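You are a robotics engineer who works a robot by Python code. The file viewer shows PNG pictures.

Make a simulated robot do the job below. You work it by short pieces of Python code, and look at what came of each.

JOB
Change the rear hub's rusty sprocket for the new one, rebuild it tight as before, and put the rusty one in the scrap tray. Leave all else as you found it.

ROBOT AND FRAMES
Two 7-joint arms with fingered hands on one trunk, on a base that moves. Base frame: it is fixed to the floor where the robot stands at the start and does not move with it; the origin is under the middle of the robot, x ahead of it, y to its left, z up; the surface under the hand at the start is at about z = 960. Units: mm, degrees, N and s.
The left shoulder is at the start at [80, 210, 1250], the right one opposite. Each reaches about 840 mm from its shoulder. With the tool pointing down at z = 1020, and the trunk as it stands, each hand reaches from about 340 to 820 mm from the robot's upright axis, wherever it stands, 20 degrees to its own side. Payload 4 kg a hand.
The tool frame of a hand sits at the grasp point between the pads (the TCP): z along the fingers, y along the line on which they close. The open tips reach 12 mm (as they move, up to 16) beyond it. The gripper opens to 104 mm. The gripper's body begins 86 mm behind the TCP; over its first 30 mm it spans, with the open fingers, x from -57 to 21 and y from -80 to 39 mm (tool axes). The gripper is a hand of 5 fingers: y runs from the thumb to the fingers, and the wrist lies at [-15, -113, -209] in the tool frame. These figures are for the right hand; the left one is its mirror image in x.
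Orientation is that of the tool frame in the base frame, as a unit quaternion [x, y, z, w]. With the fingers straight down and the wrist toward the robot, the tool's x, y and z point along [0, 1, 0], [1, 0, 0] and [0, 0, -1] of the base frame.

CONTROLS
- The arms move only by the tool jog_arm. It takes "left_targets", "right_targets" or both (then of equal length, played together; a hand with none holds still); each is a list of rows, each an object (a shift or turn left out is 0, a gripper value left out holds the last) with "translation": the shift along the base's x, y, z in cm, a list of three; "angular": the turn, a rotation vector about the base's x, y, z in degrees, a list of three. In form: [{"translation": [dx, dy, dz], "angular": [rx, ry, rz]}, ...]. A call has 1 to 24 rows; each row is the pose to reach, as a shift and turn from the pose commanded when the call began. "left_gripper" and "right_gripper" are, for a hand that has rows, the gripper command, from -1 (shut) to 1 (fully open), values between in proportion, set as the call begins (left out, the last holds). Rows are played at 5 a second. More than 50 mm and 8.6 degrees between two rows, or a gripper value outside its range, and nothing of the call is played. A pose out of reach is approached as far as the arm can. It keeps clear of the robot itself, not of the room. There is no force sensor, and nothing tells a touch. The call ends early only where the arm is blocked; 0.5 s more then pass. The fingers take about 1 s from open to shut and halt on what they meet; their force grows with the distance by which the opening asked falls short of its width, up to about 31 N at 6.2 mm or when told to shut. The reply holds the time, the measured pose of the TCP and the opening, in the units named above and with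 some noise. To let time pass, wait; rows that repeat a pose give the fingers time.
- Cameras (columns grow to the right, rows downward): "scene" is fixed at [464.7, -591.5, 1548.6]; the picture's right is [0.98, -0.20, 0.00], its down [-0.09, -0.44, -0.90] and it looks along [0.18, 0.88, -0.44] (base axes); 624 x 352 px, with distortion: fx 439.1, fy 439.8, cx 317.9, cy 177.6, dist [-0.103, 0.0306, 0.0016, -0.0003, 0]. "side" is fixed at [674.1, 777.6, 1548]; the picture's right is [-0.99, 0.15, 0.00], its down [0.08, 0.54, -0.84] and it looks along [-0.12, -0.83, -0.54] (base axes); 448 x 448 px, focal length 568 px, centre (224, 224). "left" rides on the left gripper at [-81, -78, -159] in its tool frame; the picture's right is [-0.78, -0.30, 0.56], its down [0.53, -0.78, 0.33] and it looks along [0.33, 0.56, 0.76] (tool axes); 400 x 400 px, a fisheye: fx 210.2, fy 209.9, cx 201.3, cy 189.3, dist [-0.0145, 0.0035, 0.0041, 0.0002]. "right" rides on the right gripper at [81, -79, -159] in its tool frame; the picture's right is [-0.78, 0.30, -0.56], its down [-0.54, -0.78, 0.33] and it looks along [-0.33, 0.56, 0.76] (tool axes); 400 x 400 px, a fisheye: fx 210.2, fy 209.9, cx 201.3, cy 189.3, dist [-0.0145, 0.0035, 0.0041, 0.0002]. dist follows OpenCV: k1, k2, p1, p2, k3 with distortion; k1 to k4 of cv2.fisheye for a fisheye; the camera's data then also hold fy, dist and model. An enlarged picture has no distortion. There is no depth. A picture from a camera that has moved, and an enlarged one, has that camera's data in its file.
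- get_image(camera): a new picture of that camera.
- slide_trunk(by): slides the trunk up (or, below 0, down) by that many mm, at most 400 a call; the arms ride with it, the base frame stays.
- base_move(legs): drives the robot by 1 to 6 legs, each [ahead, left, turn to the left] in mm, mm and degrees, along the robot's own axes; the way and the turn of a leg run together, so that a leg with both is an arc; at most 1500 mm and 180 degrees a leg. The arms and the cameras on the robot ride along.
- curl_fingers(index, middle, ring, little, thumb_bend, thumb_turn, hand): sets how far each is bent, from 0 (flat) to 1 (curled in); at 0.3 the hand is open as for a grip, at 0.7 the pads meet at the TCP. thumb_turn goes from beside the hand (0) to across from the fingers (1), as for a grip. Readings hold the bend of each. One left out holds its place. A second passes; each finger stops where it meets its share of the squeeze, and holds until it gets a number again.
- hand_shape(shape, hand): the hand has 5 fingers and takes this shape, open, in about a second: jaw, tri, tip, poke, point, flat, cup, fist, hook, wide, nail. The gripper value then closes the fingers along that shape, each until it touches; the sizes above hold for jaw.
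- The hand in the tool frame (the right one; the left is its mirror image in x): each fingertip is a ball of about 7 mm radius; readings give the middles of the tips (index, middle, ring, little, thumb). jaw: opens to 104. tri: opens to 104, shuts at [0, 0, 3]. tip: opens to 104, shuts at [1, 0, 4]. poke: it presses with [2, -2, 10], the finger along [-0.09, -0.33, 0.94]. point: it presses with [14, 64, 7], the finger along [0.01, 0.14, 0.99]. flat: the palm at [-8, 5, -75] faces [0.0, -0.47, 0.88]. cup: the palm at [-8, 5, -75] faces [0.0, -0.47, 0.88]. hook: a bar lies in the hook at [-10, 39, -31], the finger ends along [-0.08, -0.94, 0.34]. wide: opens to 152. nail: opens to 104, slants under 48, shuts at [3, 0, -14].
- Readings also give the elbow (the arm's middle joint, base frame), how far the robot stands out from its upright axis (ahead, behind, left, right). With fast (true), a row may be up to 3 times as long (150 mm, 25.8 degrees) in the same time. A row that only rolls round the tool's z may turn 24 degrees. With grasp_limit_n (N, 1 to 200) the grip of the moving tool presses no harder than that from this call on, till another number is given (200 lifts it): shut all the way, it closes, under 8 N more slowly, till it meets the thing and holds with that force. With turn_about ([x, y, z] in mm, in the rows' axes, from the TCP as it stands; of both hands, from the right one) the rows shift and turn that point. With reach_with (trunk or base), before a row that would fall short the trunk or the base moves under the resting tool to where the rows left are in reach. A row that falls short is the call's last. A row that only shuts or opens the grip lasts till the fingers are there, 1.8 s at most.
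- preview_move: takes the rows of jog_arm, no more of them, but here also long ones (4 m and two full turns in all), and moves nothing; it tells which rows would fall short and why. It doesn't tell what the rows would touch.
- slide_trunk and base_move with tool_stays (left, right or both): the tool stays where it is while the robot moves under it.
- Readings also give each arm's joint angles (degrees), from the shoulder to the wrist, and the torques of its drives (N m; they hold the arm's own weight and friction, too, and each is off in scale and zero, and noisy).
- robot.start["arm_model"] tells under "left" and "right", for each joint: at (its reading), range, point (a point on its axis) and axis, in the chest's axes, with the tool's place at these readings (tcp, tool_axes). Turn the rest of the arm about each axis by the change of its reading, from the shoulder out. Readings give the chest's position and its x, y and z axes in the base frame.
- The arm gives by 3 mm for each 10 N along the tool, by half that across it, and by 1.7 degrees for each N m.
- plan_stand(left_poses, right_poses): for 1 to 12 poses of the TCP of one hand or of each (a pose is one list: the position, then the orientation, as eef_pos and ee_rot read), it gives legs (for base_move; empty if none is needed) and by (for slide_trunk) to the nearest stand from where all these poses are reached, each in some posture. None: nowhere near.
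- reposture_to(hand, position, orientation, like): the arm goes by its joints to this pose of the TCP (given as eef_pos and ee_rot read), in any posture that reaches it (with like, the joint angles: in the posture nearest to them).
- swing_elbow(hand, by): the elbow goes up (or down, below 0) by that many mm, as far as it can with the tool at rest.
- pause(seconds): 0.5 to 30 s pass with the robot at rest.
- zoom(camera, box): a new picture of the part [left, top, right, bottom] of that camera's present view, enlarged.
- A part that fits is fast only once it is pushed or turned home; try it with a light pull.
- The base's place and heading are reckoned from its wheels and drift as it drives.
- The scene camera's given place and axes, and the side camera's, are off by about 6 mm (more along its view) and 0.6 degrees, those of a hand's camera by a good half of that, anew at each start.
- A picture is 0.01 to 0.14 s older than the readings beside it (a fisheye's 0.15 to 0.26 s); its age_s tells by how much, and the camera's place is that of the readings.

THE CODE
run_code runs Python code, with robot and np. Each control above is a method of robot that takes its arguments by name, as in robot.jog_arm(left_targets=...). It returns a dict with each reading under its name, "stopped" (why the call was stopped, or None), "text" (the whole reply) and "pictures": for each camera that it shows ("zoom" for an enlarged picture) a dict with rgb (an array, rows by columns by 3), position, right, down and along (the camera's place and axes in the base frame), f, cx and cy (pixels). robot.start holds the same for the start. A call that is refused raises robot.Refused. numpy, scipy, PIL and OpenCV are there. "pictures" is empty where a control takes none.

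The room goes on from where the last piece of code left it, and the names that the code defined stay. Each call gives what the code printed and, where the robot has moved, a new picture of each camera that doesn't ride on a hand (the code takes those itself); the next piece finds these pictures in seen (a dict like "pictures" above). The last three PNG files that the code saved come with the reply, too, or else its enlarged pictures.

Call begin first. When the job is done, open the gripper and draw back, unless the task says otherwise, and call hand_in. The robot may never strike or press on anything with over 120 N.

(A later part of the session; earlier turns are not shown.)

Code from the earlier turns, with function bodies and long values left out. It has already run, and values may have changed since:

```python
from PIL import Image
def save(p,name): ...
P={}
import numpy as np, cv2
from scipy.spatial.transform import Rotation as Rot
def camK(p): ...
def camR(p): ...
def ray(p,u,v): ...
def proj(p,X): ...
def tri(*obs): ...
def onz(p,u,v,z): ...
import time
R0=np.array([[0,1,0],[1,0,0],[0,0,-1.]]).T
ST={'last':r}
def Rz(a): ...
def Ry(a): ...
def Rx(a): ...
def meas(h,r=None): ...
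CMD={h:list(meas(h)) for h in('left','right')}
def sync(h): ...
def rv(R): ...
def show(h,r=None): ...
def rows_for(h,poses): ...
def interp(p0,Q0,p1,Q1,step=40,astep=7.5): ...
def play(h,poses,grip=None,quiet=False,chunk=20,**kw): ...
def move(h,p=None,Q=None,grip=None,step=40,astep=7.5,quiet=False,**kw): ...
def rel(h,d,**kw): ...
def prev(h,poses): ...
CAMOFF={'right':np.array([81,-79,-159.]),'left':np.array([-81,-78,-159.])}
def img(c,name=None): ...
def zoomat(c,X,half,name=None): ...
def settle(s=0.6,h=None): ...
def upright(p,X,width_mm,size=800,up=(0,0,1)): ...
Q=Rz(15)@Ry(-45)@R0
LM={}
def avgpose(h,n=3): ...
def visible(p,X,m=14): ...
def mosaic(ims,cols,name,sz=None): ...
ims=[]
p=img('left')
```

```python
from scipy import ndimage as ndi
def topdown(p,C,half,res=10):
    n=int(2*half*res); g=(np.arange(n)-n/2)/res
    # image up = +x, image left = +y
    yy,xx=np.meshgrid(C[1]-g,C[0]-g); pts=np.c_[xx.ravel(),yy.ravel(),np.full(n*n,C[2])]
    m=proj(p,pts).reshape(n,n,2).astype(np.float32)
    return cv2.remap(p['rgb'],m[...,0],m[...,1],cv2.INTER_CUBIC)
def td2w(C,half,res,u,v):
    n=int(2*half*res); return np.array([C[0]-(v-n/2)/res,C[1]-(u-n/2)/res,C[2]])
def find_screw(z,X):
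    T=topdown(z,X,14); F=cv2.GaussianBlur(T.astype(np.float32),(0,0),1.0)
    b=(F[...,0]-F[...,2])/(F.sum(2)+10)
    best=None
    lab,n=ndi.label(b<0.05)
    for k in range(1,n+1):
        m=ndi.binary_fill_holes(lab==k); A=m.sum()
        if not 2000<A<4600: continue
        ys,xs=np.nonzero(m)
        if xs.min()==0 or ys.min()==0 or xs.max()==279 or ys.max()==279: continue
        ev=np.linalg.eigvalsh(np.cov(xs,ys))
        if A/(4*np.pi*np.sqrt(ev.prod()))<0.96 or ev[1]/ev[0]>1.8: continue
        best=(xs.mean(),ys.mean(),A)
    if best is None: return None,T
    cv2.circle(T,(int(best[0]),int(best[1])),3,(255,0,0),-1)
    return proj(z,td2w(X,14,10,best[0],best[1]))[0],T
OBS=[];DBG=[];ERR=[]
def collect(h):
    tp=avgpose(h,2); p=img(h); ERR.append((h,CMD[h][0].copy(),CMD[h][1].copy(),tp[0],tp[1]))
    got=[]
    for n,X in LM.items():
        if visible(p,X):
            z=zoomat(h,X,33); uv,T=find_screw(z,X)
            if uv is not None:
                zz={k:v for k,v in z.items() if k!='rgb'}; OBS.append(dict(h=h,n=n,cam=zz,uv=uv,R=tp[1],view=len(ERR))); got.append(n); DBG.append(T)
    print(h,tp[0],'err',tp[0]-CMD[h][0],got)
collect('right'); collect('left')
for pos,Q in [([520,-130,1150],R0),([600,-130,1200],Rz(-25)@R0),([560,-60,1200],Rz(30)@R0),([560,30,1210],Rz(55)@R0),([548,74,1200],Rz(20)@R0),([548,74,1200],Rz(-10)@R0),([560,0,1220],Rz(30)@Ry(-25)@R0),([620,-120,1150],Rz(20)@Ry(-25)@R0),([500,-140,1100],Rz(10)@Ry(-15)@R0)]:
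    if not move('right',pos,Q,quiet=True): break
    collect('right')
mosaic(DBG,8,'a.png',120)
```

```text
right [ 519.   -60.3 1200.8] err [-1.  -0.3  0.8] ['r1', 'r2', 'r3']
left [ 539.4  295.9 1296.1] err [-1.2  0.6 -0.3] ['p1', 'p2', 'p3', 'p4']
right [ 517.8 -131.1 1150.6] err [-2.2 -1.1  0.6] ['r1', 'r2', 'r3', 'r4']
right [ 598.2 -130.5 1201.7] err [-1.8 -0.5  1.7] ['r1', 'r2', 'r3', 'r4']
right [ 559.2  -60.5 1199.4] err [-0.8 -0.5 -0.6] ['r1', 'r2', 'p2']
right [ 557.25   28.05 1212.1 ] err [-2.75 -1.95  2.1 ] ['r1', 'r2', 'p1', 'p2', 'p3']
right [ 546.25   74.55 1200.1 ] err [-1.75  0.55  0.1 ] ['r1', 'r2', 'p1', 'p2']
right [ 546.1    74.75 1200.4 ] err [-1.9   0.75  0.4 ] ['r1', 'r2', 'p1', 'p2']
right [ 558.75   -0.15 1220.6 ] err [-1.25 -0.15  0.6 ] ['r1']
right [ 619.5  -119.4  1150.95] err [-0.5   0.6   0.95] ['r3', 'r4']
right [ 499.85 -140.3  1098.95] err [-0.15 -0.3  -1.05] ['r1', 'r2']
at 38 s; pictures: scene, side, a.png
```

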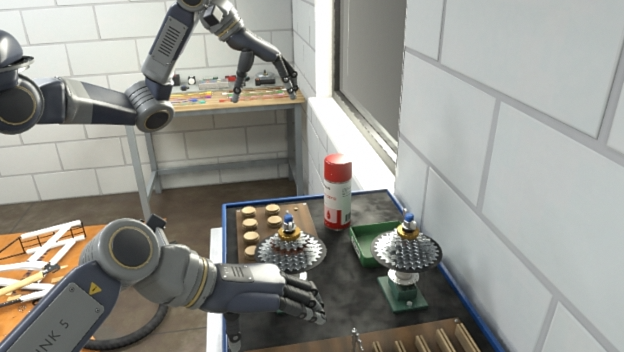

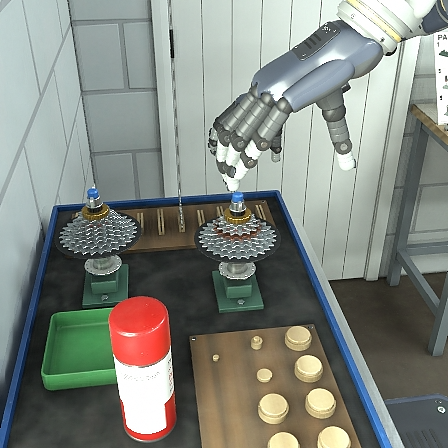

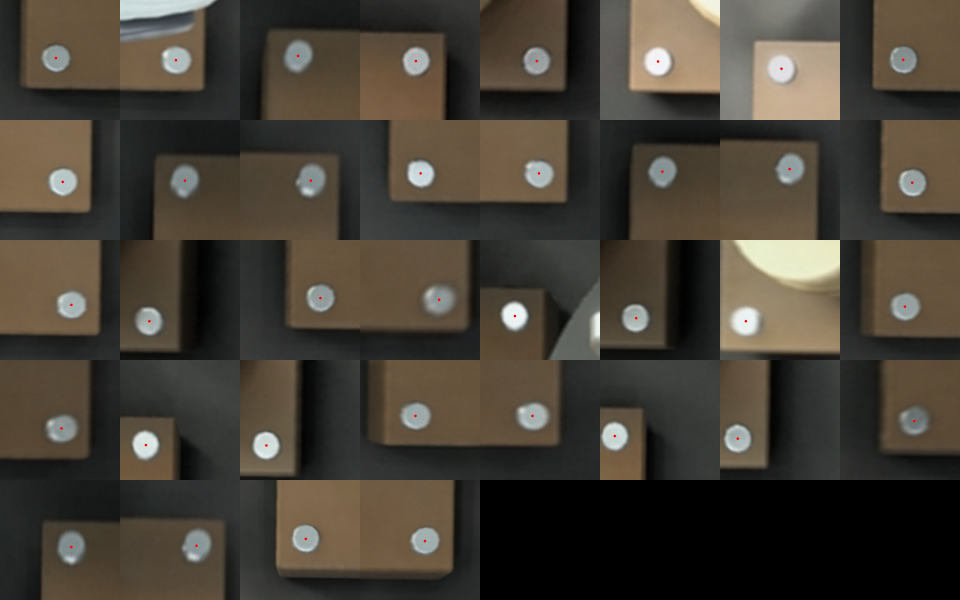

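```python
move('right',[480,-220,1200],R0,quiet=True)
DBG=[]
for pos,Q in [([540,370,1190],R0),([540,380,1190],Rz(25)@R0),([520,300,1100],Rz(-20)@R0),([520,300,1200],Rz(-45)@R0),([548,150,1210],Rz(-50)@R0),([548,74,1200],Rz(-20)@R0),([548,74,1200],Rz(10)@R0),([560,200,1220],Rz(-20)@Ry(-25)@R0),([540,330,1130],Rz(-10)@Ry(-20)@R0),([500,300,1200],R0)]:
    if not move('left',pos,Q,quiet=True): break
    collect('left')
from scipy.optimize import least_squares
def corr(cam,Rt,x):
    c=dict(cam); D=Rt@Rot.from_rotvec(np.radians(x[3:6])).as_matrix()@Rt.T
    c['position']=np.array(cam['position'])+Rt@x[:3]
    for k in('right','down','along'): c[k]=D@np.array(cam[k])
    return c
names=list(LM)
def res(x):
    out=[]
    for o in OBS:
        c=corr(o['cam'],o['R'],x[:6] if o['h']=='right' else x[6:12]); X=x[12+3*names.index(o['n']):][:3]
        d=np.linalg.norm(X-c['position']); out+=list((proj(c,X)[0]-o['uv'])/c['f']*d)
    return np.r_[out,x[:12]*np.array([.05,.05,.05,.4,.4,.4]*2)]
x0=np.r_[np.zeros(12),np.concatenate([LM[n] for n in names])]
s=least_squares(res,x0,loss='soft_l1',f_scale=0.5); print('rms',np.sqrt(np.mean(s.fun[:-12]**2)))
print(s.x[:6],s.x[6:12]); print(s.x[12:].reshape(-1,3))
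cov=np.linalg.inv(s.jac.T@s.jac)*np.mean(s.fun[:-12]**2); print(np.sqrt(np.diag(cov))[:12])
for o,e in zip(OBS,s.fun[:-12].reshape(-1,2)): print(o['h'][0],o['view'],o['n'],e,end=' | ')
```

```text
left [ 539.8  369.  1189.8] err [-0.2 -1.  -0.2] ['p1', 'p2', 'p3', 'p4']
left [ 537.85  379.45 1189.6 ] err [-2.15 -0.55 -0.4 ] ['p1', 'p2', 'p3', 'p4']
left [ 517.6   300.3  1099.95] err [-2.4   0.3  -0.05] ['p1', 'p2', 'p3']
left [ 518.25  299.6  1199.25] err [-1.75 -0.4  -0.75] ['r1', 'r2', 'p1', 'p2', 'p3']
left [ 548.    148.75 1210.5 ] err [ 0.   -1.25  0.5 ] ['r1', 'r2', 'r4', 'p1', 'p2', 'p3', 'p4']
left [ 546.05   74.75 1201.4 ] err [-1.95  0.75  1.4 ] ['r1', 'r3', 'p1', 'p2', 'p3', 'p4']
left [ 545.     73.7  1200.35] err [-3.   -0.3   0.35] ['r1', 'p1', 'p2', 'p3']
left [ 557.65  198.95 1219.05] err [-2.35 -1.05 -0.95] ['p1', 'p2', 'p4']
left [ 538.15  329.7  1129.8 ] err [-1.85 -0.3  -0.2 ] ['p1', 'p3', 'p4']
left [ 499.3   298.45 1199.7 ] err [-0.7  -1.55 -0.3 ] ['p1', 'p2', 'p4']
rms 1.062733121828564
[-0.42  4.52 -0.04  0.02 -0.33  0.01] [ 2.86 -1.05 -0.12 -0.1   0.41 -0.07]
[[ 457.06  -61.62  968.23]
 [ 455.47 -187.33  968.46]
 [ 829.79  -66.76  967.49]
 [ 829.24 -194.4   966.6 ]
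 [ 631.31  180.36  970.38]
 [ 460.26  182.52  969.95]
 [ 463.74  407.65  972.07]
 [ 634.42  405.99  971.03]]
[1.46 1.94 1.52 0.26 0.21 0.1  1.26 1.5  1.08 0.19 0.17 0.08]
r 1 r1 [1.43 0.81] | r 1 r2 [0.64 0.28] | r 1 r3 [0.59 1.31] | l 2 p1 [ 1.07 -1.23] | l 2 p2 [ 1.85 -1.18] | l 2 p3 [ 1.59 -1.27] | l 2 p4 [ 0.97 -1.07] | r 3 r1 [ 0.2  -0.24] | r 3 r2 [-0.15 -0.63] | r 3 r3 [ 0.19 -0.32] | r 3 r4 [ 0.87 -0.16] | r 4 r1 [-2.09  0.  ] | r 4 r2 [-1.73  0.18] | r 4 r3 [-1.55 -0.93] | r 4 r4 [-0.54 -1.2 ] | r 5 r1 [ 0.37 -0.04] | r 5 r2 [ 0.37 -0.67] | r 5 p2 [-0.71 -0.36] | r 6 r1 [-0.98  0.94] | r 6 r2 [-0.9   0.88] | r 6 p1 [-0.58  0.55] | r 6 p2 [-0.8   0.89] | r 6 p3 [0.02 0.7 ] | r 7 r1 [ 1.65 -1.17] | r 7 r2 [ 1.49 -2.07] | r 7 p1 [ 1.28 -0.44] | r 7 p2 [ 2.09 -0.06] | r 8 r1 [0.2  0.14] | r 8 r2 [-0.25  0.31] | r 8 p1 [1.03 0.07] | r 8 p2 [ 1.21 -0.23] | r 9 r1 [-0.47 -1.6 ] | r 10 r3 [-0.69  0.24] | r 10 r4 [-0.29  0.19] | r 11 r1 [0.21 1.01] | r 11 r2 [-0.31  0.16] | l 12 p1 [-1.11 -0.33] | l 12 p2 [-1.14 -0.31] | l 12 p3 [-0.67 -0.58] | l 12 p4 [-0.94 -0.36] | l 13 p1 [0.2  0.87] | l 13 p2 [-0.06  1.25] | l 13 p3 [0.45 0.36] | l 13 p4 [0.21 0.14] | l 14 p1 [0.6 0.4] | l 14 p2 [0.95 0.51] | l 14 p3 [ 0.45 -0.28] | l 15 r1 [-0.25  0.41] | l 15 r2 [-0.9   0.35] | l 15 p1 [-0.87  0.52] | l 15 p2 [-0.05  0.38] | l 15 p3 [-0.6   0.83] | l 16 r1 [ 2.6  -1.13] | l 16 r2 [ 2.35 -0.97] | l 16 r4 [ 1.47 -0.19] | l 16 p1 [ 2.23 -0.59] | l 16 p2 [ 3.15 -1.07] | l 16 p3 [4.66 0.1 ] | l 16 p4 [ 3.18 -0.09] | l 17 r1 [0.72 0.19] | l 17 r3 [ 0.32 -0.17] | l 17 p1 [0.11 0.19] | l 17 p2 [0.53 0.22] | l 17 p3 [-0.29  0.18] | l 17 p4 [0.4  0.17] | l 18 r1 [-2.77 -0.01] | l 18 p1 [-1.87  0.15] | l 18 p2 [-1.7  -0.09] | l 18 p3 [-2.08 -0.42] | l 19 p1 [-1.12  0.58] | l 19 p2 [-1.57  0.05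] | l 19 p4 [-0.4   0.21] | l 20 p1 [ 0.02 -0.42] | l 20 p3 [-0.05  0.25] | l 20 p4 [-0.35  0.04] | l 21 p1 [-1.67  0.5 ] | l 21 p2 [-2.32 -0.05] | l 21 p4 [-1.07 -0.26] |
at 65 s; pictures: scene, side, 397_zoom.png, 399_zoom.png, 401_zoom.png
```

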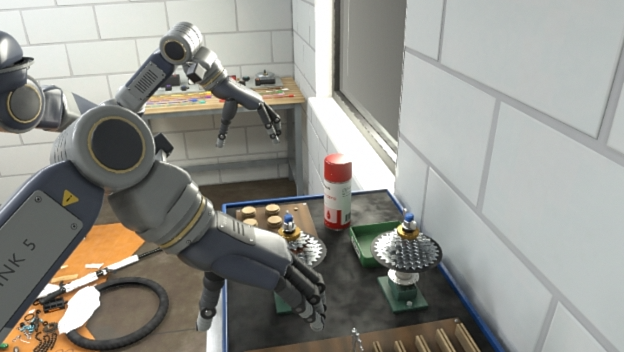

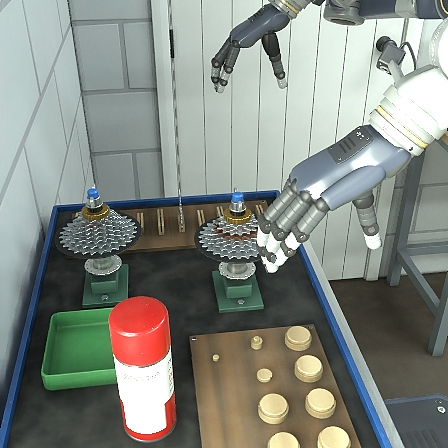

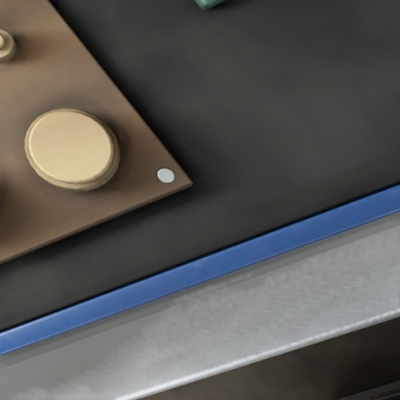

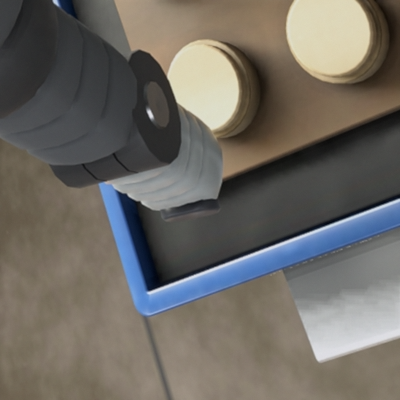

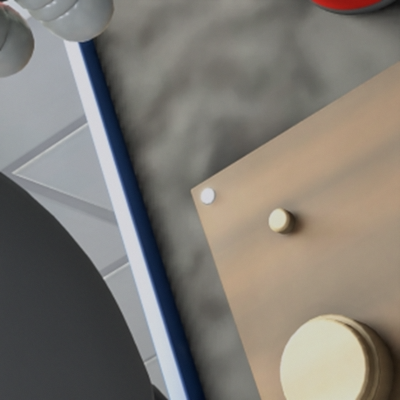

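```python
for v in range(1,len(ERR)+1):
    o=[o for o in OBS if o['view']==v][0]; h,pc,Qc,pm,Qm=ERR[v-1]
    print(v,h,'cam in tool(meas)',Qm.T@(o['cam']['position']-pm),'cam in tool(cmd)',Qc.T@(o['cam']['position']-pc),'err',pm-pc,rv(Qm@Qc.T))
for i in range(8):
    r=settle(0.5); p=img('left'); print(r['left_eef_pos'],r['left_ee_rot'],p['position'],np.round(p['along']*1000,1),r['chest position'],r['robot x, y, heading'])
```

```text
1 right cam in tool(meas) [  84.47  -79.02 -159.2 ] cam in tool(cmd) [  84.   -80.2 -160. ] err [-1.  -0.3  0.8] [0.   0.   0.12]
2 left cam in tool(meas) [ -80.32  -77.92 -158.38] cam in tool(cmd) [ -79.5  -78.9 -158.3] err [-1.2  0.6 -0.3] [-0.08  0.08 -0.  ]
3 right cam in tool(meas) [  83.22  -78.57 -158.1 ] cam in tool(cmd) [  81.9  -81.  -158.7] err [-2.2 -1.1  0.6] [ 0.04 -0.04  0.08]
4 right cam in tool(meas) [  79.61  -79.93 -158.18] cam in tool(cmd) [  78.09  -81.21 -160.1 ] err [-1.8 -0.5  1.7] [0.1  0.06 0.09]
5 right cam in tool(meas) [  82.77  -78.82 -158.95] cam in tool(cmd) [  82.58  -80.03 -158.3 ] err [-0.8 -0.5 -0.6] [ 0.1  -0.06 -0.  ]
6 right cam in tool(meas) [  81.62  -77.03 -158.3 ] cam in tool(cmd) [  83.08  -80.27 -160.2 ] err [-2.75 -1.95  2.1 ] [-0.03 -0.11 -0.02]
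7 right cam in tool(meas) [  83.15  -78.14 -159.89] cam in tool(cmd) [  84.32  -80.52 -159.5 ] err [-1.75  0.55  0.1 ] [-0.04 -0.25  0.2 ]
8 right cam in tool(meas) [  82.52  -79.49 -160.12] cam in tool(cmd) [  83.27  -81.19 -160.5 ] err [-1.9   0.75  0.4 ] [-0.07  0.09 -0.07]
9 right cam in tool(meas) [  82.21  -78.04 -157.59] cam in tool(cmd) [  82.53  -78.29 -158.98] err [-1.25 -0.15  0.6 ] [-0.08  0.2   0.05]
10 right cam in tool(meas) [  81.51  -79.2  -160.27] cam in tool(cmd) [  83.08  -78.74 -160.96] err [-0.5   0.6   0.95] [-0.02 -0.04 -0.32]
11 right cam in tool(meas) [  83.49  -78.63 -159.72] cam in tool(cmd) [  82.75  -79.66 -158.73] err [-0.15 -0.3  -1.05] [ 0.16 -0.15  0.08]
12 left cam in tool(meas) [ -80.7   -79.45 -158.38] cam in tool(cmd) [ -81.7  -79.2 -158.4] err [-0.2 -1.  -0.2] [ 0.    0.16 -0.  ]
13 left cam in tool(meas) [ -80.47  -77.63 -159.95] cam in tool(cmd) [ -80.2   -79.77 -159.5 ] err [-2.15 -0.55 -0.4 ] [ 0.06  0.1  -0.09]
14 left cam in tool(meas) [ -82.09  -77.86 -159.78] cam in tool(cmd) [ -82.95  -79.95 -159.7 ] err [-2.4   0.3  -0.05] [-0.09 -0.07  0.37]
15 left cam in tool(meas) [ -81.98  -78.76 -158.06] cam in tool(cmd) [ -83.23  -79.41 -157.6 ] err [-1.75 -0.4  -0.75] [ 0.06  0.15 -0.08]
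16 left cam in tool(meas) [ -79.23  -79.29 -159.1 ] cam in tool(cmd) [ -80.36  -78.   -159.6 ] err [ 0.   -1.25  0.5 ] [0.   0.   0.24]
17 left cam in tool(meas) [ -80.62  -78.22 -158.56] cam in tool(cmd) [ -80.83  -79.98 -160.  ] err [-1.95  0.75  1.4 ] [0.09 0.07 0.05]
18 left cam in tool(meas) [ -82.93  -77.25 -158.65] cam in tool(cmd) [ -82.94  -79.61 -159.2 ] err [-3.   -0.3   0.35] [-0.01  0.16  0.14]
19 left cam in tool(meas) [ -81.13  -77.92 -160.55] cam in tool(cmd) [ -82.31  -79.19 -161.17] err [-2.35 -1.05 -0.95] [-0.18  0.32 -0.03]
20 left cam in tool(meas) [ -79.82  -77.42 -157.71] cam in tool(cmd) [ -80.22  -79.05 -158.28] err [-1.85 -0.3  -0.2 ] [-0.03  0.06 -0.05]
21 left cam in tool(meas) [ -81.32  -78.27 -159.27] cam in tool(cmd) [ -82.2  -79.2 -159.2] err [-0.7  -1.55 -0.3 ] [-0.16 -0.   -0.16]
[499.3, 298.5, 1199.7] [0.708, 0.706, -0.001, 0.001] [ 420.8  217.9 1359.2] [ 555.6  330.9 -762.7] [3.0, 0.8, 1347.9] [1.0, 0.3, 0.0]
[499.3, 298.5, 1199.7] [0.708, 0.706, -0.001, 0.001] [ 420.8  217.8 1359.2] [ 555.6  330.9 -762.7] [3.0, 0.7, 1347.9] [1.0, 0.3, 0.0]
[499.3, 298.5, 1199.7] [0.708, 0.706, -0.001, 0.001] [ 420.8  217.8 1359.2] [ 555.6  330.9 -762.7] [3.0, 0.7, 1347.9] [1.0, 0.3, 0.0]
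[499.3, 298.5, 1199.7] [0.708, 0.706, -0.001, 0.001] [ 420.8  217.8 1359.2] [ 555.6  330.9 -762.7] [3.0, 0.7, 1347.9] [1.0, 0.3, 0.0]
[499.3, 298.5, 1199.7] [0.708, 0.706, -0.001, 0.001] [ 420.8  217.8 1359.2] [ 555.6  330.9 -762.7] [3.0, 0.7, 1347.9] [1.0, 0.3, 0.0]
[499.3, 298.5, 1199.7] [0.708, 0.706, -0.001, 0.001] [ 420.8  217.8 1359.2] [ 555.6  330.9 -762.8] [3.0, 0.7, 1347.9] [1.0, 0.3, 0.0]
[499.3, 298.5, 1199.7] [0.708, 0.706, -0.001, 0.001] [ 420.8  217.8 1359.2] [ 555.6  330.9 -762.7] [3.0, 0.7, 1347.9] [1.0, 0.3, 0.0]
[499.3, 298.5, 1199.7] [0.708, 0.706, -0.001, 0.001] [ 420.8  217.8 1359.2] [ 555.6  330.9 -762.8] [3.0, 0.7, 1347.9] [1.0, 0.3, 0.0]
at 69 s; pictures: scene, side
```

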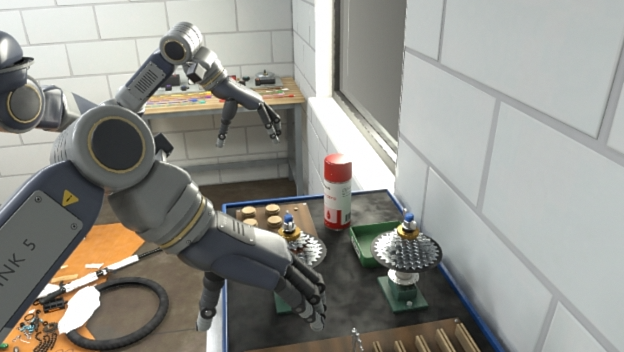

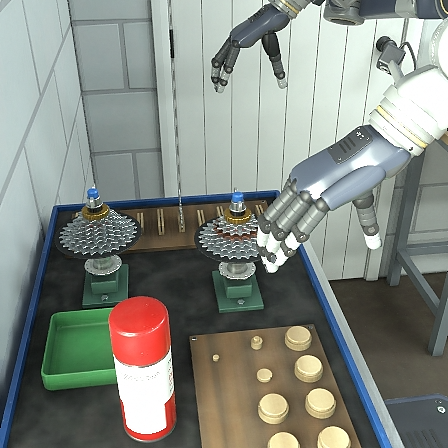

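```python
import os,glob
fs=sorted(glob.glob('*.png')); print(len(fs),fs[:12],fs[-30:])
f=[x for x in fs if x.endswith('_left.png')][-1]; print(f,Image.open(f).info)
f=[x for x in fs if x.endswith('_zoom.png')][-1]; print(f,Image.open(f).info)
```

```text
3 ['a.png', 'b.png', 'c.png'] ['a.png', 'b.png', 'c.png']
Traceback (most recent call last):
  File "code15", line 4, in <module>
    f=[x for x in fs if x.endswith('_left.png')][-1]; print(f,Image.open(f).info)
      ~~~~~~~~~~~~~~~~~~~~~~~~~~~~~~~~~~~~~~~~~~^^^^
IndexError: list index out of range
at 69 s; pictures: none, as the robot has not moved
```

```python
def fit(w):
    def res(x):
        out=[]
        for o in OBS:
            h,pc,Qc,pm,Qm=ERR[o['view']-1]; cam=dict(o['cam'])
            cam['position']=w[0]*np.array(cam['position'])+w[1]*(pm+Qm@CAMOFF[h])+w[2]*(pc+Qc@CAMOFF[h])
            c=corr(cam,o['R'],x[:6] if o['h']=='right' else x[6:12]); X=x[12+3*names.index(o['n']):][:3]
            d=np.linalg.norm(X-c['position']); out+=list((proj(c,X)[0]-o['uv'])/c['f']*d)
        return np.r_[out,x[:12]*np.array([.05,.05,.05,.4,.4,.4]*2)]
    s=least_squares(res,x0); print(w,'rms',np.sqrt(np.mean(s.fun[:-12]**2)),s.x[:6],s.x[6:12]); return s
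for w in [(1,0,0),(0,1,0),(0,0,1),(0,.5,.5),(.33,.33,.34)]: s=fit(w)
print(s.x[12:].reshape(-1,3))
p=img('left'); z=robot.zoom(camera='left',box=[100,120,166,186])['pictures']['zoom']
print({k:v for k,v in z.items() if k!='rgb'}); print(camR(p).T@camR(z)*1000, camR(p).T@ray(p,133,153)[1]*1000,camR(p).T@ray(p,132.5,152.5)[1]*1000)
```

```text
(1, 0, 0) rms 1.0205517357437035 [-0.61  5.35  0.1   0.12 -0.37  0.01] [ 3.05 -0.96  0.25 -0.15  0.33 -0.06]
(0, 1, 0) rms 0.8389328775956095 [ 1.37  4.52  1.62  0.   -0.65 -0.01] [ 1.96 -0.88  1.44 -0.11  0.33 -0.03]
(0, 0, 1) rms 1.0696706629445771 [-0.96  4.29  2.95 -0.01 -0.11 -0.02] [-0.11 -1.31  2.49 -0.14  0.79 -0.1 ]
(0, 0.5, 0.5) rms 0.8038062528364233 [ 0.2   4.43  2.27 -0.   -0.38 -0.02] [ 0.92 -1.1   1.97 -0.12  0.56 -0.06]
(0.33, 0.33, 0.34) rms 0.6938687194216842 [-0.09  4.73  1.56  0.04 -0.37 -0.01] [ 1.61 -1.05  1.4  -0.13  0.49 -0.06]
[[ 457.74  -62.5   966.6 ]
 [ 456.2  -188.17  967.05]
 [ 830.68  -67.5   966.02]
 [ 828.19 -193.93  966.84]
 [ 631.93  179.49  968.94]
 [ 461.14  181.79  968.19]
 [ 464.52  407.23  970.4 ]
 [ 635.22  405.04  969.98]]
{'position': array([ 420.8,  217.8, 1359.2]), 'right': array([-0.3 , -0.78, -0.55]), 'down': array([-0.78,  0.53, -0.33]), 'along': array([ 0.56,  0.33, -0.76]), 'f': 1055.3, 'cx': 578.7, 'cy': 406.4, 'age_s': 0.171}
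[[ 999.99    0.02    0.13]
 [   0.02 1000.07    0.02]
 [   0.13    0.02 1000.05]] [-318.1  -169.37  932.79] [-320.31 -171.64  931.61]
at 69 s; pictures: 421_zoom.png
```

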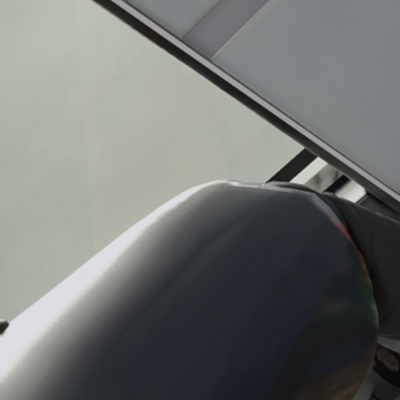

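```python
MR={}
for h in('left','right'):
    MR[h]=Rot.from_matrix(np.array([ERR[o['view']-1][4].T@camR(o['cam']) for o in OBS if o['h']==h])).mean().as_matrix()
def setR(c,R): c['right'],c['down'],c['along']=R[:,0].copy(),R[:,1].copy(),R[:,2].copy()
for v in range(1,len(ERR)+1):
    o=[o for o in OBS if o['view']==v][0]; h,pc,Qc,pm,Qm=ERR[v-1]
    print(v,h,'rep-cmd',rv(camR(o['cam'])@(Qc@MR[h]).T),'meas-cmd',rv(Qm@Qc.T))
def fit2(w,wr,pr=False):
    base=[]
    for o in OBS:
        h,pc,Qc,pm,Qm=ERR[o['view']-1]; cam=dict(o['cam'])
        R=Rot.from_matrix(np.array([camR(cam)@MR[h].T,Qm,Qc])).mean(weights=wr).as_matrix()
        cam['position']=w[0]*np.array(cam['position'])+w[1]*(pm+R@CAMOFF[h])+w[2]*(pc+R@CAMOFF[h]); setR(cam,R@MR[h]); base.append(cam)
    def res(x):
        out=[]
        for o,cam in zip(OBS,base):
            c=corr(cam,o['R'],x[:6] if o['h']=='right' else x[6:12]); X=x[12+3*names.index(o['n']):][:3]
            d=np.linalg.norm(X-c['position']); out+=list((proj(c,X)[0]-o['uv'])/c['f']*d)
        return np.r_[out,x[:12]*np.array([.05,.05,.05,.4,.4,.4]*2)]
    s=least_squares(res,x0); print(w,wr,'rms',np.sqrt(np.mean(s.fun[:-12]**2)).round(3),s.x[:6],s.x[6:12]); return s
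for wr in [(0,1,0),(0,0,1),(.33,.33,.33),(0,.5,.5)]:
    for w in [(0,1,0),(0,0,1),(.33,.33,.34)]: s=fit2(w,wr)
```

```text
1 right rep-cmd [-0.01 -0.07  0.05] meas-cmd [0.   0.   0.12]
2 left rep-cmd [-0.01  0.11 -0.  ] meas-cmd [-0.08  0.08 -0.  ]
3 right rep-cmd [-0.02  0.05  0.02] meas-cmd [ 0.04 -0.04  0.08]
4 right rep-cmd [ 0.04 -0.01  0.18] meas-cmd [0.1  0.06 0.09]
5 right rep-cmd [ 0.1  -0.04 -0.03] meas-cmd [ 0.1  -0.06 -0.  ]
6 right rep-cmd [ 0.05 -0.1  -0.03] meas-cmd [-0.03 -0.11 -0.02]
7 right rep-cmd [-0.12 -0.05  0.12] meas-cmd [-0.04 -0.25  0.2 ]
8 right rep-cmd [-0.  -0.   0.1] meas-cmd [-0.07  0.09 -0.07]
9 right rep-cmd [-0.17  0.12 -0.12] meas-cmd [-0.08  0.2   0.05]
10 right rep-cmd [-0.01 -0.01 -0.26] meas-cmd [-0.02 -0.04 -0.32]
11 right rep-cmd [ 0.1  -0.21  0.02] meas-cmd [ 0.16 -0.15  0.08]
12 left rep-cmd [-0.03  0.08 -0.  ] meas-cmd [ 0.    0.16 -0.  ]
13 left rep-cmd [ 0.05  0.06 -0.03] meas-cmd [ 0.06  0.1  -0.09]
14 left rep-cmd [ 0.06 -0.03  0.37] meas-cmd [-0.09 -0.07  0.37]
15 left rep-cmd [-0.04  0.1  -0.12] meas-cmd [ 0.06  0.15 -0.08]
16 left rep-cmd [0.03 0.06 0.2 ] meas-cmd [0.   0.   0.24]
17 left rep-cmd [0.03 0.04 0.04] meas-cmd [0.09 0.07 0.05]
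18 left rep-cmd [0.05 0.26 0.14] meas-cmd [-0.01  0.16  0.14]
19 left rep-cmd [-0.17  0.29 -0.03] meas-cmd [-0.18  0.32 -0.03]
20 left rep-cmd [-0.04  0.12 -0.07] meas-cmd [-0.03  0.06 -0.05]
21 left rep-cmd [-0.2   0.01 -0.04] meas-cmd [-0.16 -0.   -0.16]
(0, 1, 0) (0, 1, 0) rms 0.755 [ 1.29  4.48  2.18 -0.05 -0.62 -0.02] [ 2.42 -1.02  1.75 -0.15  0.27 -0.03]
(0, 0, 1) (0, 1, 0) rms 0.888 [-0.83  5.55  1.93  0.11 -0.13 -0.05] [ 0.49 -2.02  1.93 -0.21  0.69 -0.12]
(0.33, 0.33, 0.34) (0, 1, 0) rms 0.605 [-0.1   5.14  1.59  0.05 -0.36 -0.02] [ 2.12 -1.39  1.42 -0.19  0.41 -0.07]
(0, 1, 0) (0, 0, 1) rms 0.826 [ 1.29  6.36 -0.21  0.18 -0.7  -0.04] [ 2.58 -1.03 -0.1  -0.14  0.2  -0.08]
(0, 0, 1) (0, 0, 1) rms 1.13 [-0.87  7.48 -0.47  0.35 -0.21 -0.07] [ 0.63 -2.04  0.09 -0.2   0.62 -0.17]
(0.33, 0.33, 0.34) (0, 0, 1) rms 0.764 [-0.02  7.46 -1.33  0.34 -0.46 -0.05] [ 2.32 -1.61 -0.71 -0.19  0.33 -0.13]
(0, 1, 0) (0.33, 0.33, 0.33) rms 0.68 [ 1.22  5.16  1.22  0.05 -0.64 -0.02] [ 2.4  -0.99  1.06 -0.14  0.26 -0.05]
(0, 0, 1) (0.33, 0.33, 0.33) rms 0.933 [-0.91  6.23  0.97  0.21 -0.15 -0.05] [ 0.45 -1.99  1.24 -0.2   0.68 -0.14]
(0.33, 0.33, 0.34) (0.33, 0.33, 0.33) rms 0.516 [-0.11  5.95  0.44  0.16 -0.39 -0.03] [ 2.09 -1.42  0.62 -0.17  0.4  -0.09]
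(0, 1, 0) (0, 0.5, 0.5) rms 0.703 [ 1.29  5.42  0.98  0.07 -0.66 -0.03] [ 2.5  -1.03  0.82 -0.15  0.24 -0.05]
(0, 0, 1) (0, 0.5, 0.5) rms 0.949 [-0.85  6.52  0.72  0.23 -0.17 -0.06] [ 0.56 -2.03  1.   -0.21  0.65 -0.14]
(0.33, 0.33, 0.34) (0, 0.5, 0.5) rms 0.552 [-0.06  6.31  0.12  0.2  -0.41 -0.03] [ 2.22 -1.5   0.35 -0.19  0.37 -0.1 ]
at 69 s; pictures: none, as the robot has not moved
```

```python
def fusepose(h,cam,pc,Qc,pm,Qm,usecmd=True):
    wc=1. if usecmd else 0.
    R=Rot.from_matrix(np.array([camR(cam)@MR[h].T,Qm,Qc])).mean(weights=[1.2,1,0.7*wc+1e-9]).as_matrix()
    pr=np.array(cam['position'])-R@REPOFF[h]
    return (pr+1.2*pm+0.7*wc*(pc+CB))/(2.2+0.7*wc),R
REPOFF={h:np.mean([ERR[v-1][4].T@([o for o in OBS if o['view']==v][0]['cam']['position']-ERR[v-1][3]) for v in range(1,len(ERR)+1) if ERR[v-1][0]==h],0) for h in('left','right')}
CB=np.mean([e[3]-e[1] for e in ERR],0); print(REPOFF,CB)
VP=[fusepose(ERR[v-1][0],[o for o in OBS if o['view']==v][0]['cam'],*ERR[v-1][1:]) for v in range(1,len(ERR)+1)]
def mkcam(cam,h,p,R,m):
    c=dict(cam); c['position']=p+R@(REPOFF[h]+m[:3]); setR(c,R@Rot.from_rotvec(np.radians(m[3:])).as_matrix()@MR[h]); c['tp']=p; c['tR']=R; c['h']=h; return c
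nv=len(VP)
def res3(x):
    out=[]; L=x[12:36].reshape(8,3); V=x[36:].reshape(nv,6)
    for o in OBS:
        v=o['view']-1; p=VP[v][0]+V[v,:3]; R=Rot.from_rotvec(np.radians(V[v,3:])).as_matrix()@VP[v][1]
        c=mkcam(o['cam'],o['h'],p,R,x[:6] if o['h']=='right' else x[6:12]); X=L[names.index(o['n'])]
        out+=list((proj(c,X)[0]-o['uv'])/c['f']/0.0004)
    return np.r_[out,(V[:,:3]/0.5).ravel(),(V[:,3:]/0.05).ravel(),x[:12]/np.array([2.5,2.5,2.5,.3,.3,.3]*2),(L[:4,2]-L[:4,2].mean())/0.1,(L[4:,2]-L[4:,2].mean())/0.1]
s=least_squares(res3,np.r_[x0,np.zeros(6*nv)]); print('img rms',np.sqrt(np.mean(s.fun[:2*len(OBS)]**2)),'V rms',s.x[36:].reshape(nv,6).std(0))
print(s.x[:6],s.x[6:12]); print(s.x[12:36].reshape(8,3)); print(np.sqrt(np.diag(np.linalg.inv(s.jac.T@s.jac)))[:18])
MOUNT={'right':s.x[:6].copy(),'left':s.x[6:12].copy()}
for n,X in zip(names,s.x[12:36].reshape(8,3)): LM[n]=X.copy()
```

```text
{'left': array([ -80.96,  -78.18, -158.94]), 'right': array([  82.46,  -78.69, -159.03])} [-1.51 -0.36  0.22]
img rms 0.33909425843624696 V rms [0.31 0.25 0.29 0.02 0.02 0.04]
[-1.17  5.01  0.21  0.08 -0.4   0.01] [ 2.57 -0.84  0.46 -0.12  0.3  -0.07]
[[ 457.33  -62.64  968.77]
 [ 455.6  -188.75  968.75]
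 [ 828.55  -67.79  968.76]
 [ 826.79 -193.93  968.75]
 [ 631.85  179.    969.26]
 [ 460.69  181.42  969.22]
 [ 464.07  407.56  969.27]
 [ 635.16  405.21  969.3 ]]
[0.52 0.5  0.75 0.06 0.06 0.06 0.43 0.44 0.74 0.05 0.04 0.06 0.36 0.37 0.75 0.44 0.48 0.76]
at 69 s; pictures: none, as the robot has not moved
```

```python
class View:
    def __init__(s,h,usecmd=True,wait=0.5):
        if wait: settle(wait)
        s.h=h; s.raw=img(h); pm,Qm=meas(h); s.pm,s.Qm=pm,Qm; s.r=ST['last']
        if np.linalg.norm(pm-CMD[h][0])>5: usecmd=False
        s.p,s.R=fusepose(h,s.raw,CMD[h][0],CMD[h][1],pm,Qm,usecmd); s.p0,s.R0=s.p.copy(),s.R.copy(); s.tiles={}; s.obs=[]
    def cam(s,c=None): return mkcam(s.raw if c is None else c,s.h,s.p,s.R,MOUNT[s.h])
    def tile(s,i,j):
        if (i,j) not in s.tiles:
            x=int(np.clip(i*48-9,0,334)); y=int(np.clip(j*48-9,0,334))
            s.tiles[(i,j)]=robot.zoom(camera=s.h,box=[x,y,x+66,y+66])['pictures']['zoom']
        return s.cam(s.tiles[(i,j)])
    def sample(s,pts,shape,live=True):
        c=s.cam(); uv=proj(c,pts); out=np.zeros((len(pts),3),np.uint8)
        ok=(uv>=0).all(1)&(uv<400).all(1); ij=(uv//48).astype(int)
        def samp(im,m):
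            n=len(m); k=(n+999)//1000; mm=np.zeros((k*1000,2),np.float32); mm[:n]=m
            return cv2.remap(im,mm[:,0].reshape(k,1000),mm[:,1].reshape(k,1000),cv2.INTER_CUBIC).reshape(-1,3)[:n]
        for i,j in np.unique(ij[ok],axis=0):
            sel=np.nonzero(ok&(ij[:,0]==i)&(ij[:,1]==j))[0]
            out[sel]=samp(c['rgb'],uv[sel])
            if live or (i,j) in s.tiles:
                t=s.tile(i,j); m=proj(t,pts[sel]); g=(m>=1).all(1)&(m<=398).all(1)
                if g.any(): out[sel[g]]=samp(t['rgb'],m[g])
        return out.reshape(*shape,3)
    def up(s,X,width,size=800,name=None,live=True,up=(0,0,1),hgt=None):
        X=np.array(X,float); o=s.cam()['position']; a=X-o; d=np.linalg.norm(a); a/=d
        rg=np.cross(a,up); rg/=np.linalg.norm(rg); dn=np.cross(a,rg); f=size*d/width; H=hgt or size
        uu,vv=np.meshgrid(np.arange(size)-size/2,np.arange(H)-H/2)
        rgb=s.sample(o+d*(a+uu.reshape(-1,1)/f*rg+vv.reshape(-1,1)/f*dn),(H,size),live)
        c={'rgb':rgb,'position':o,'right':rg,'down':dn,'along':a,'f':f,'cx':size/2,'cy':H/2}
        if name: save(c,name)
        return c
    def top(s,C,half,res=10,live=True):
        n=int(2*half*res); g=(np.arange(n)-n/2)/res; yy,xx=np.meshgrid(C[1]-g,C[0]-g)
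        return s.sample(np.c_[xx.ravel(),yy.ravel(),np.full(n*n,C[2])],(n,n),live)
    def screws(s):
        for n,X in LM.items():
            if visible(s.cam(),X):
                z=zoomat(s.h,X,33); uv,T=find_screw(s.cam(z),X)
                if uv is not None: s.obs.append((X,z,uv,n))
    def solve(s,pr=True):
        def f(x):
            s.p=s.p0+x[:3]; s.R=Rot.from_rotvec(np.radians(x[3:])).as_matrix()@s.R0; out=[]
            for X,z,uv,n in s.obs: out+=list((proj(s.cam(z),X)[0]-uv)/z['f']/0.0003)
            return np.r_[out,x[:3]/0.5,x[3:]/0.06]
        q=least_squares(f,np.zeros(6),diff_step=None,x_scale=1.0); f(q.x)
        if pr: print(s.h,'loc',[o[3] for o in s.obs],'shift',q.x,'res',np.abs(q.fun[:-6]).max() if s.obs else None,'tcp',s.p)
        return s
    def loc(s,pr=True): s.screws(); return s.solve(pr)
def circ(C,r,n=90,R=np.eye(3)):
    t=np.linspace(0,2*np.pi,n,endpoint=False); return np.array(C,float)+(np.c_[r*np.cos(t),r*np.sin(t),0*t])@R.T
def draw(c,pts,col=(0,255,0),rad=1):
    for u,v in proj(c,pts):
        if abs(u)<5000 and abs(v)<5000: cv2.circle(c['rgb'],(int(round(u*16)),int(round(v*16))),rad*16,col,-1,cv2.LINE_AA,4)
QLo=Rz(-15)@Ry(-45)@R0; QRo=Rz(15)@Ry(-45)@R0
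move('left',[560,230,1200],QLo,quiet=True); move('left',[575,210,1095],QLo,step=25)
move('right',[560,-70,1200],QRo,quiet=True); move('right',[580,-60,1085],QRo,step=25)
t0=time.time()
VL1=View('left').loc(); VR1=View('right').loc()
cl=VL1.up([548,74,1105],100,1000,'a.png'); cr=VR1.up([548,74,1105],100,1000,'b.png'); save(VL1.raw,'c.png')
print(time.time()-t0, cl['position'],cr['position'])
```

```text
left t 73.4 pos [ 571.8  209.5 1094.4] err [-3.2 -0.5 -0.6] roterr [ 0.03  0.32 -0.04] w 103.8 J [84.6, 21.7, -84.9, 103.7, 45.1, -24.6, -22.1] stop None
right t 76.9 pos [ 577.5  -58.3 1085.1] err [-2.5  1.7  0.1] roterr [ 0.08 -0.14  0.16] w 104.0 J [52.3, 39.9, -98.8, 101.5, -33.6, -38.1, 74.4] stop None
left loc ['p1'] shift [ 0.28 -0.26  0.37 -0.01 -0.01 -0.  ] res 0.1563007644860687 tcp [ 572.68  210.3  1095.01]
right loc [] shift [0. 0. 0. 0. 0. 0.] res None tcp [ 577.73  -59.18 1085.34]
68.59935283660889 [ 390.31  178.39 1151.87] [ 397.75  -23.52 1145.29]
at 78 s; pictures: scene, side, a.png, b.png, c.png
```

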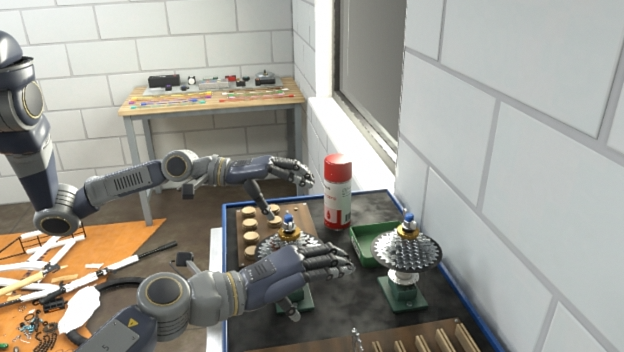

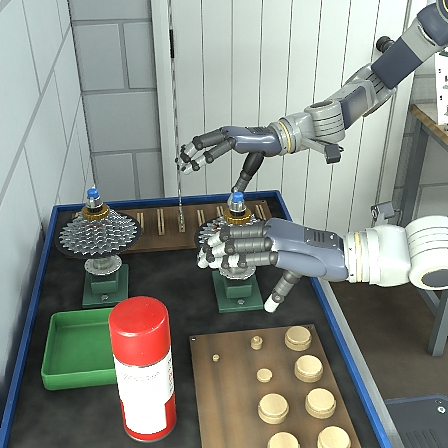

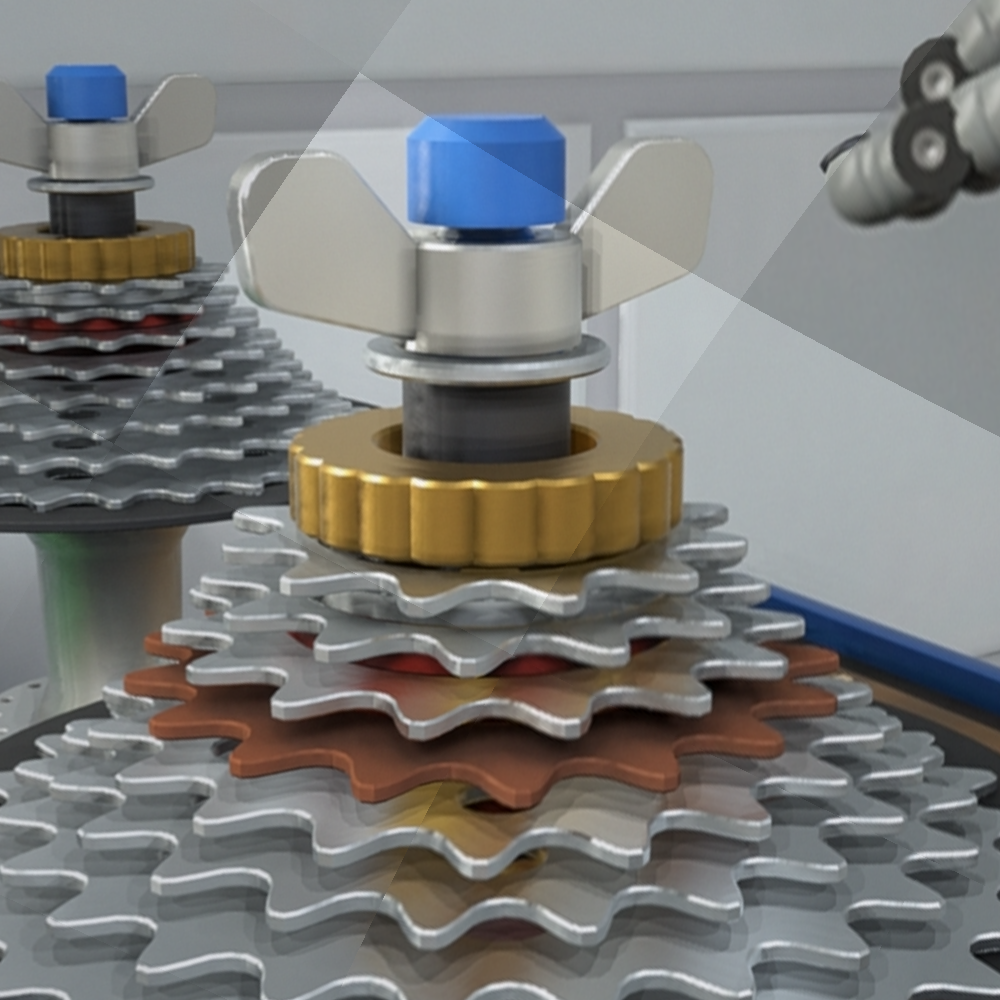

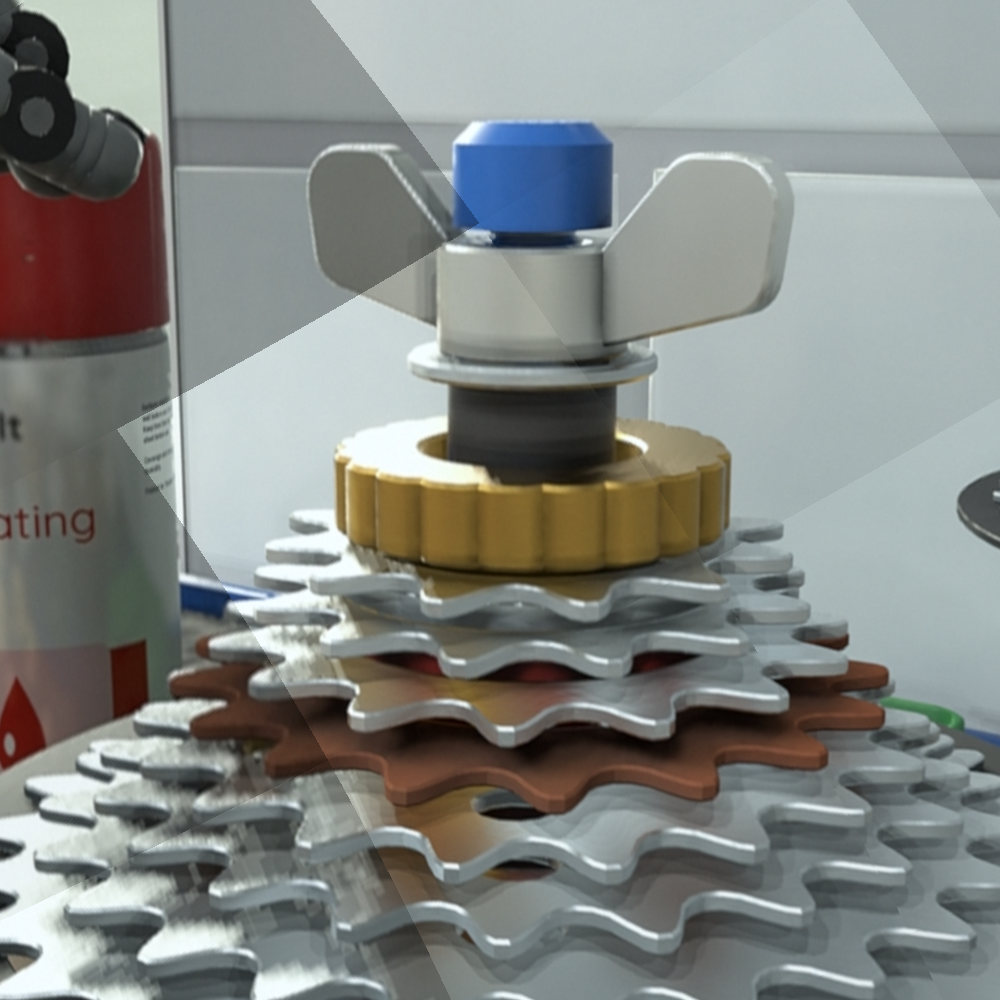

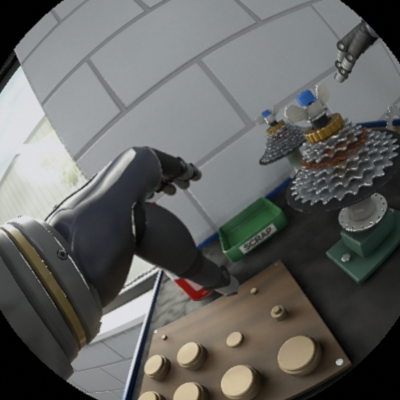

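```python
print(tri((cl,487,222),(cr,533,226)), tri((cl,488.5,358),(cr,532.5,364)), tri((cl,486,457),(cr,533,463)))
def onplane(c,u,v,A):
    o,d=ray(c,u,v); n=np.array([A[0]-o[0],A[1]-o[1],0]); n/=np.linalg.norm(n)
    X=o+d*((np.array([A[0],A[1],o[2]])-o)@n)/(d@n); return np.array([(X-np.array([A[0],A[1],0]))@np.array([n[1],-n[0],0]),X[2]])
A=tri((cl,488.5,358),(cr,532.5,364))[0]
for nm,pl,pr_ in [('cap top',(430,117),(475,123)),('cap shoulder',(407,138),(453,143)),('cap bot',(408,219),(454,224)),('nut top',(416,243),(438,245)),('nut bot',(416,342),(438,348)),('washer top',(366,349),(408,356)),('washer bot',(366,364),(408,371)),('sleeve',(405,400),(448,405)),('ring top',(289,452),(335,456)),('ring bot',(292,527),(337,530)),('bore',(373,440),(417,447))]:
    print(nm,onplane(cl,*pl,A),onplane(cr,*pr_,A))
print('wing tips',tri((cl,232,195),(cr,309,185)),tri((cl,712,170),(cr,790,205)),tri((cl,300,153),(cr,370,146)),tri((cl,660,139),(cr,715,154)))
for nm,a,b in [('11',(560,606),(435,607)),('11b',(690,581),(597,610)),('11',(413,605),(318,586)),('13',(467,668),(335,648)),('13',(620,658),(455,670)),('15',(568,728),(362,721)),('15',(700,708),(503,738)),('17',(522,801),(277,770)),('17',(665,785),(402,797)),('17',(775,748),(560,806))]:
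    X,e=tri((cl,*a),(cr,*b)); print(nm,X,e,'r',np.hypot(*(X-A)[:2]).round(2),'ang',np.degrees(np.arctan2(X[1]-A[1],X[0]-A[0])).round(1))
```

```text
(array([ 552.13,   72.8 , 1132.11]), array([0.14, 0.14])) (array([ 552.01,   72.71, 1118.49]), array([0.18, 0.18])) (array([ 552.34,   72.81, 1108.3 ]), array([0.14, 0.14]))
cap top [  -5.68 1142.43] [  -5.69 1141.88]
cap shoulder [  -7.94 1140.42] [  -7.84 1139.98]
cap bot [  -7.93 1132.55] [  -7.79 1132.16]
nut top [  -7.17 1130.19] [  -9.37 1130.11]
nut bot [  -7.27 1120.3 ] [  -9.45 1119.9 ]
washer top [ -12.29 1119.6 ] [ -12.45 1119.09]
washer bot [ -12.31 1118.08] [ -12.47 1117.58]
sleeve [  -8.44 1114.4 ] [  -8.49 1114.14]
ring top [ -20.27 1109.04] [ -19.96 1108.88]
ring bot [ -20.17 1101.17] [ -19.9  1101.18]
bore [ -11.73 1110.28] [ -11.65 1109.84]
wing tips (array([ 551.83,  100.52, 1135.72]), array([0.54, 0.54])) (array([ 551.16,   45.08, 1135.61]), array([0.62, 0.62])) (array([ 552.68,   93.07, 1139.51]), array([0.17, 0.17])) (array([ 550.73,   52.47, 1139.53]), array([0.18, 0.18]))
11 [ 537.03   74.3  1096.63] [0.15 0.15] r 15.07 ang 174.0
11b [ 538.42   57.43 1097.37] [1.11 1.11] r 20.45 ang -131.6
11 [ 538.64   89.54 1097.48] [1.53 1.53] r 21.5 ang 128.5
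13 [ 535.91   85.46 1091.83] [1.04 1.04] r 20.54 ang 141.6
13 [ 533.53   69.68 1091.77] [0.13 0.13] r 18.73 ang -170.7
15 [ 530.2    78.01 1086.73] [0.47 0.47] r 22.44 ang 166.3
15 [ 530.29   62.4  1086.82] [0.76 0.76] r 24.04 ang -154.6
17 [ 526.61   85.48 1081.87] [0.95 0.95] r 28.43 ang 153.3
17 [ 525.55   70.21 1081.57] [0.22 0.22] r 26.58 ang -174.6
17 [ 527.74   54.9  1082.32] [1.19 1.19] r 30.11 ang -143.7
at 78 s; pictures: none, as the robot has not moved
```

```python
AX=np.array([552.1,72.75])
def tips(C,r,N,ph,R=np.eye(3)):
    t=np.radians(ph)+np.arange(N)*2*np.pi/N; return np.array(C,float)+np.c_[r*np.cos(t),r*np.sin(t),0*t]@R.T
def fit_tips(data,N,r0,z0):
    best=None
    for ph in np.arange(0,360/N,4):
        def f(x):
            out=[]
            for c,pts in data:
                uv=proj(c,tips([*AX,x[1]],x[0],N,x[2]))
                for p in pts: d=uv-p; out+=list(d[np.argmin((d**2).sum(1))])
            return out
        q=least_squares(f,[r0,z0,ph])
        if best is None or q.cost<best.cost: best=q
    return best.x,np.sqrt(np.mean(best.fun**2))
D={11:([(237,520),(224,553),(286,587),(413,606),(565,606),(692,582),(744,550),(724,515)],[(292,520),(268,551),(316,586),(434,608),(597,611),(722,593),(790,560),(780,528)],25,1100),
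13:([(195,597),(228,625),(322,652),(467,668),(618,659),(730,632),(767,594)],[(256,578),(232,614),(327,648),(455,670),(618,668),(748,645),(806,612)],29,1095),
15:([(164,633),(190,672),(282,711),(420,730),(568,728),(700,708),(783,668),(803,628)],[(210,651),(252,687),(360,720),(504,738),(660,730),(783,703),(846,665)],33,1090),
17:([(126,686),(152,727),(236,767),(370,795),(522,801),(668,784),(778,748),(836,705),(836,662)],[(172,686),(195,730),(275,770),(402,797),(560,806),(705,792),(820,758),(882,718),(886,675)],37,1085),
19:([(200,828),(325,862),(480,872),(633,858),(765,830)],[(302,852),(447,874),(612,875),(757,855),(870,820)],41,1080)}
for N0,(a,b,r0,z0) in D.items():
    for N in (N0-1,N0,N0+1): print(N0,N,*fit_tips([(cl,np.array(a)),(cr,np.array(b))],N,r0,z0))
```

```text
11 10 [  25.12 1099.87   15.77] 16.10487355612617
11 11 [  26.29 1100.     30.04] 9.994908193472936
11 12 [  26.69 1100.36   12.98] 3.045100819197255
13 12 [  28.51 1094.94   20.71] 10.681256348397326
13 13 [  29.2  1095.53    4.94] 5.5735488348080455
13 14 [  29.91 1096.06   -8.44] 9.218898839131224
15 14 [  31.89 1090.39   29.88] 8.357083217007277
15 15 [  32.67 1091.01   15.79] 2.4445195798221615
15 16 [  33.46 1091.59   26.01] 8.368447461788945
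17 16 [  35.97 1085.68   14.87] 8.06716993601731
17 17 [  36.6  1086.34   24.61] 2.562115084879366
17 18 [  37.25 1086.96   13.24] 9.062797608179736
19 18 [  39.2  1080.79   23.76] 9.653981858438716
19 19 [  40.88 1081.7    12.98] 1.7828478542728863
19 20 [  42.41 1082.52    3.3 ] 8.143837253052679
at 78 s; pictures: none, as the robot has not moved
```

```python
SPK={12:dict(r=26.6,z=1100.3,ph=12.98),13:dict(r=28.7,z=1095.65,ph=4.94),15:dict(r=32.67,z=1091.0,ph=15.79),17:dict(r=36.6,z=1086.35,ph=24.61),19:dict(r=40.8,z=1081.7,ph=12.98)}
def _sample(s,pts,shape,live=True):
    c=s.cam(); uv=proj(c,pts); out=np.zeros((len(pts),3),np.uint8)
    ok=(uv>=0).all(1)&(uv<400).all(1); ij=(uv//48).astype(int)
    def samp(im,m):
        n=len(m); k=(n+999)//1000; mm=np.zeros((k*1000,2),np.float32); mm[:n]=m
        return cv2.remap(im,mm[:,0].reshape(k,1000),mm[:,1].reshape(k,1000),cv2.INTER_CUBIC).reshape(-1,3)[:n]
    for i,j in np.unique(ij[ok],axis=0):
        sel=np.nonzero(ok&(ij[:,0]==i)&(ij[:,1]==j))[0]
        out[sel]=samp(c['rgb'],uv[sel])
        if (live and len(sel)>0.01*len(pts)) or (i,j) in s.tiles:
            t=s.tile(i,j); m=proj(t,pts[sel]); g=(m>=1).all(1)&(m<=398).all(1)
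            if g.any():
                hi=samp(t['rgb'],m[g]).astype(float); lo=out[sel[g]].astype(float)
                k=(hi.max(1)<245)&(lo.max(1)<245); gain=lo[k].mean(0)/hi[k].mean(0) if k.sum()>50 else 1
                out[sel[g]]=np.clip(hi*gain,0,255)
    return out.reshape(*shape,3)
View.sample=_sample
c1=VL1.up([560,232,975],140,1000,'a.png',hgt=700)
c2=VL1.up([500,245,975],150,1000,'b.png',hgt=700)
c3=VL1.up([735,175,975],200,800,'c.png',hgt=500)
```

```text
at 78 s; pictures: a.png, b.png, c.png
```

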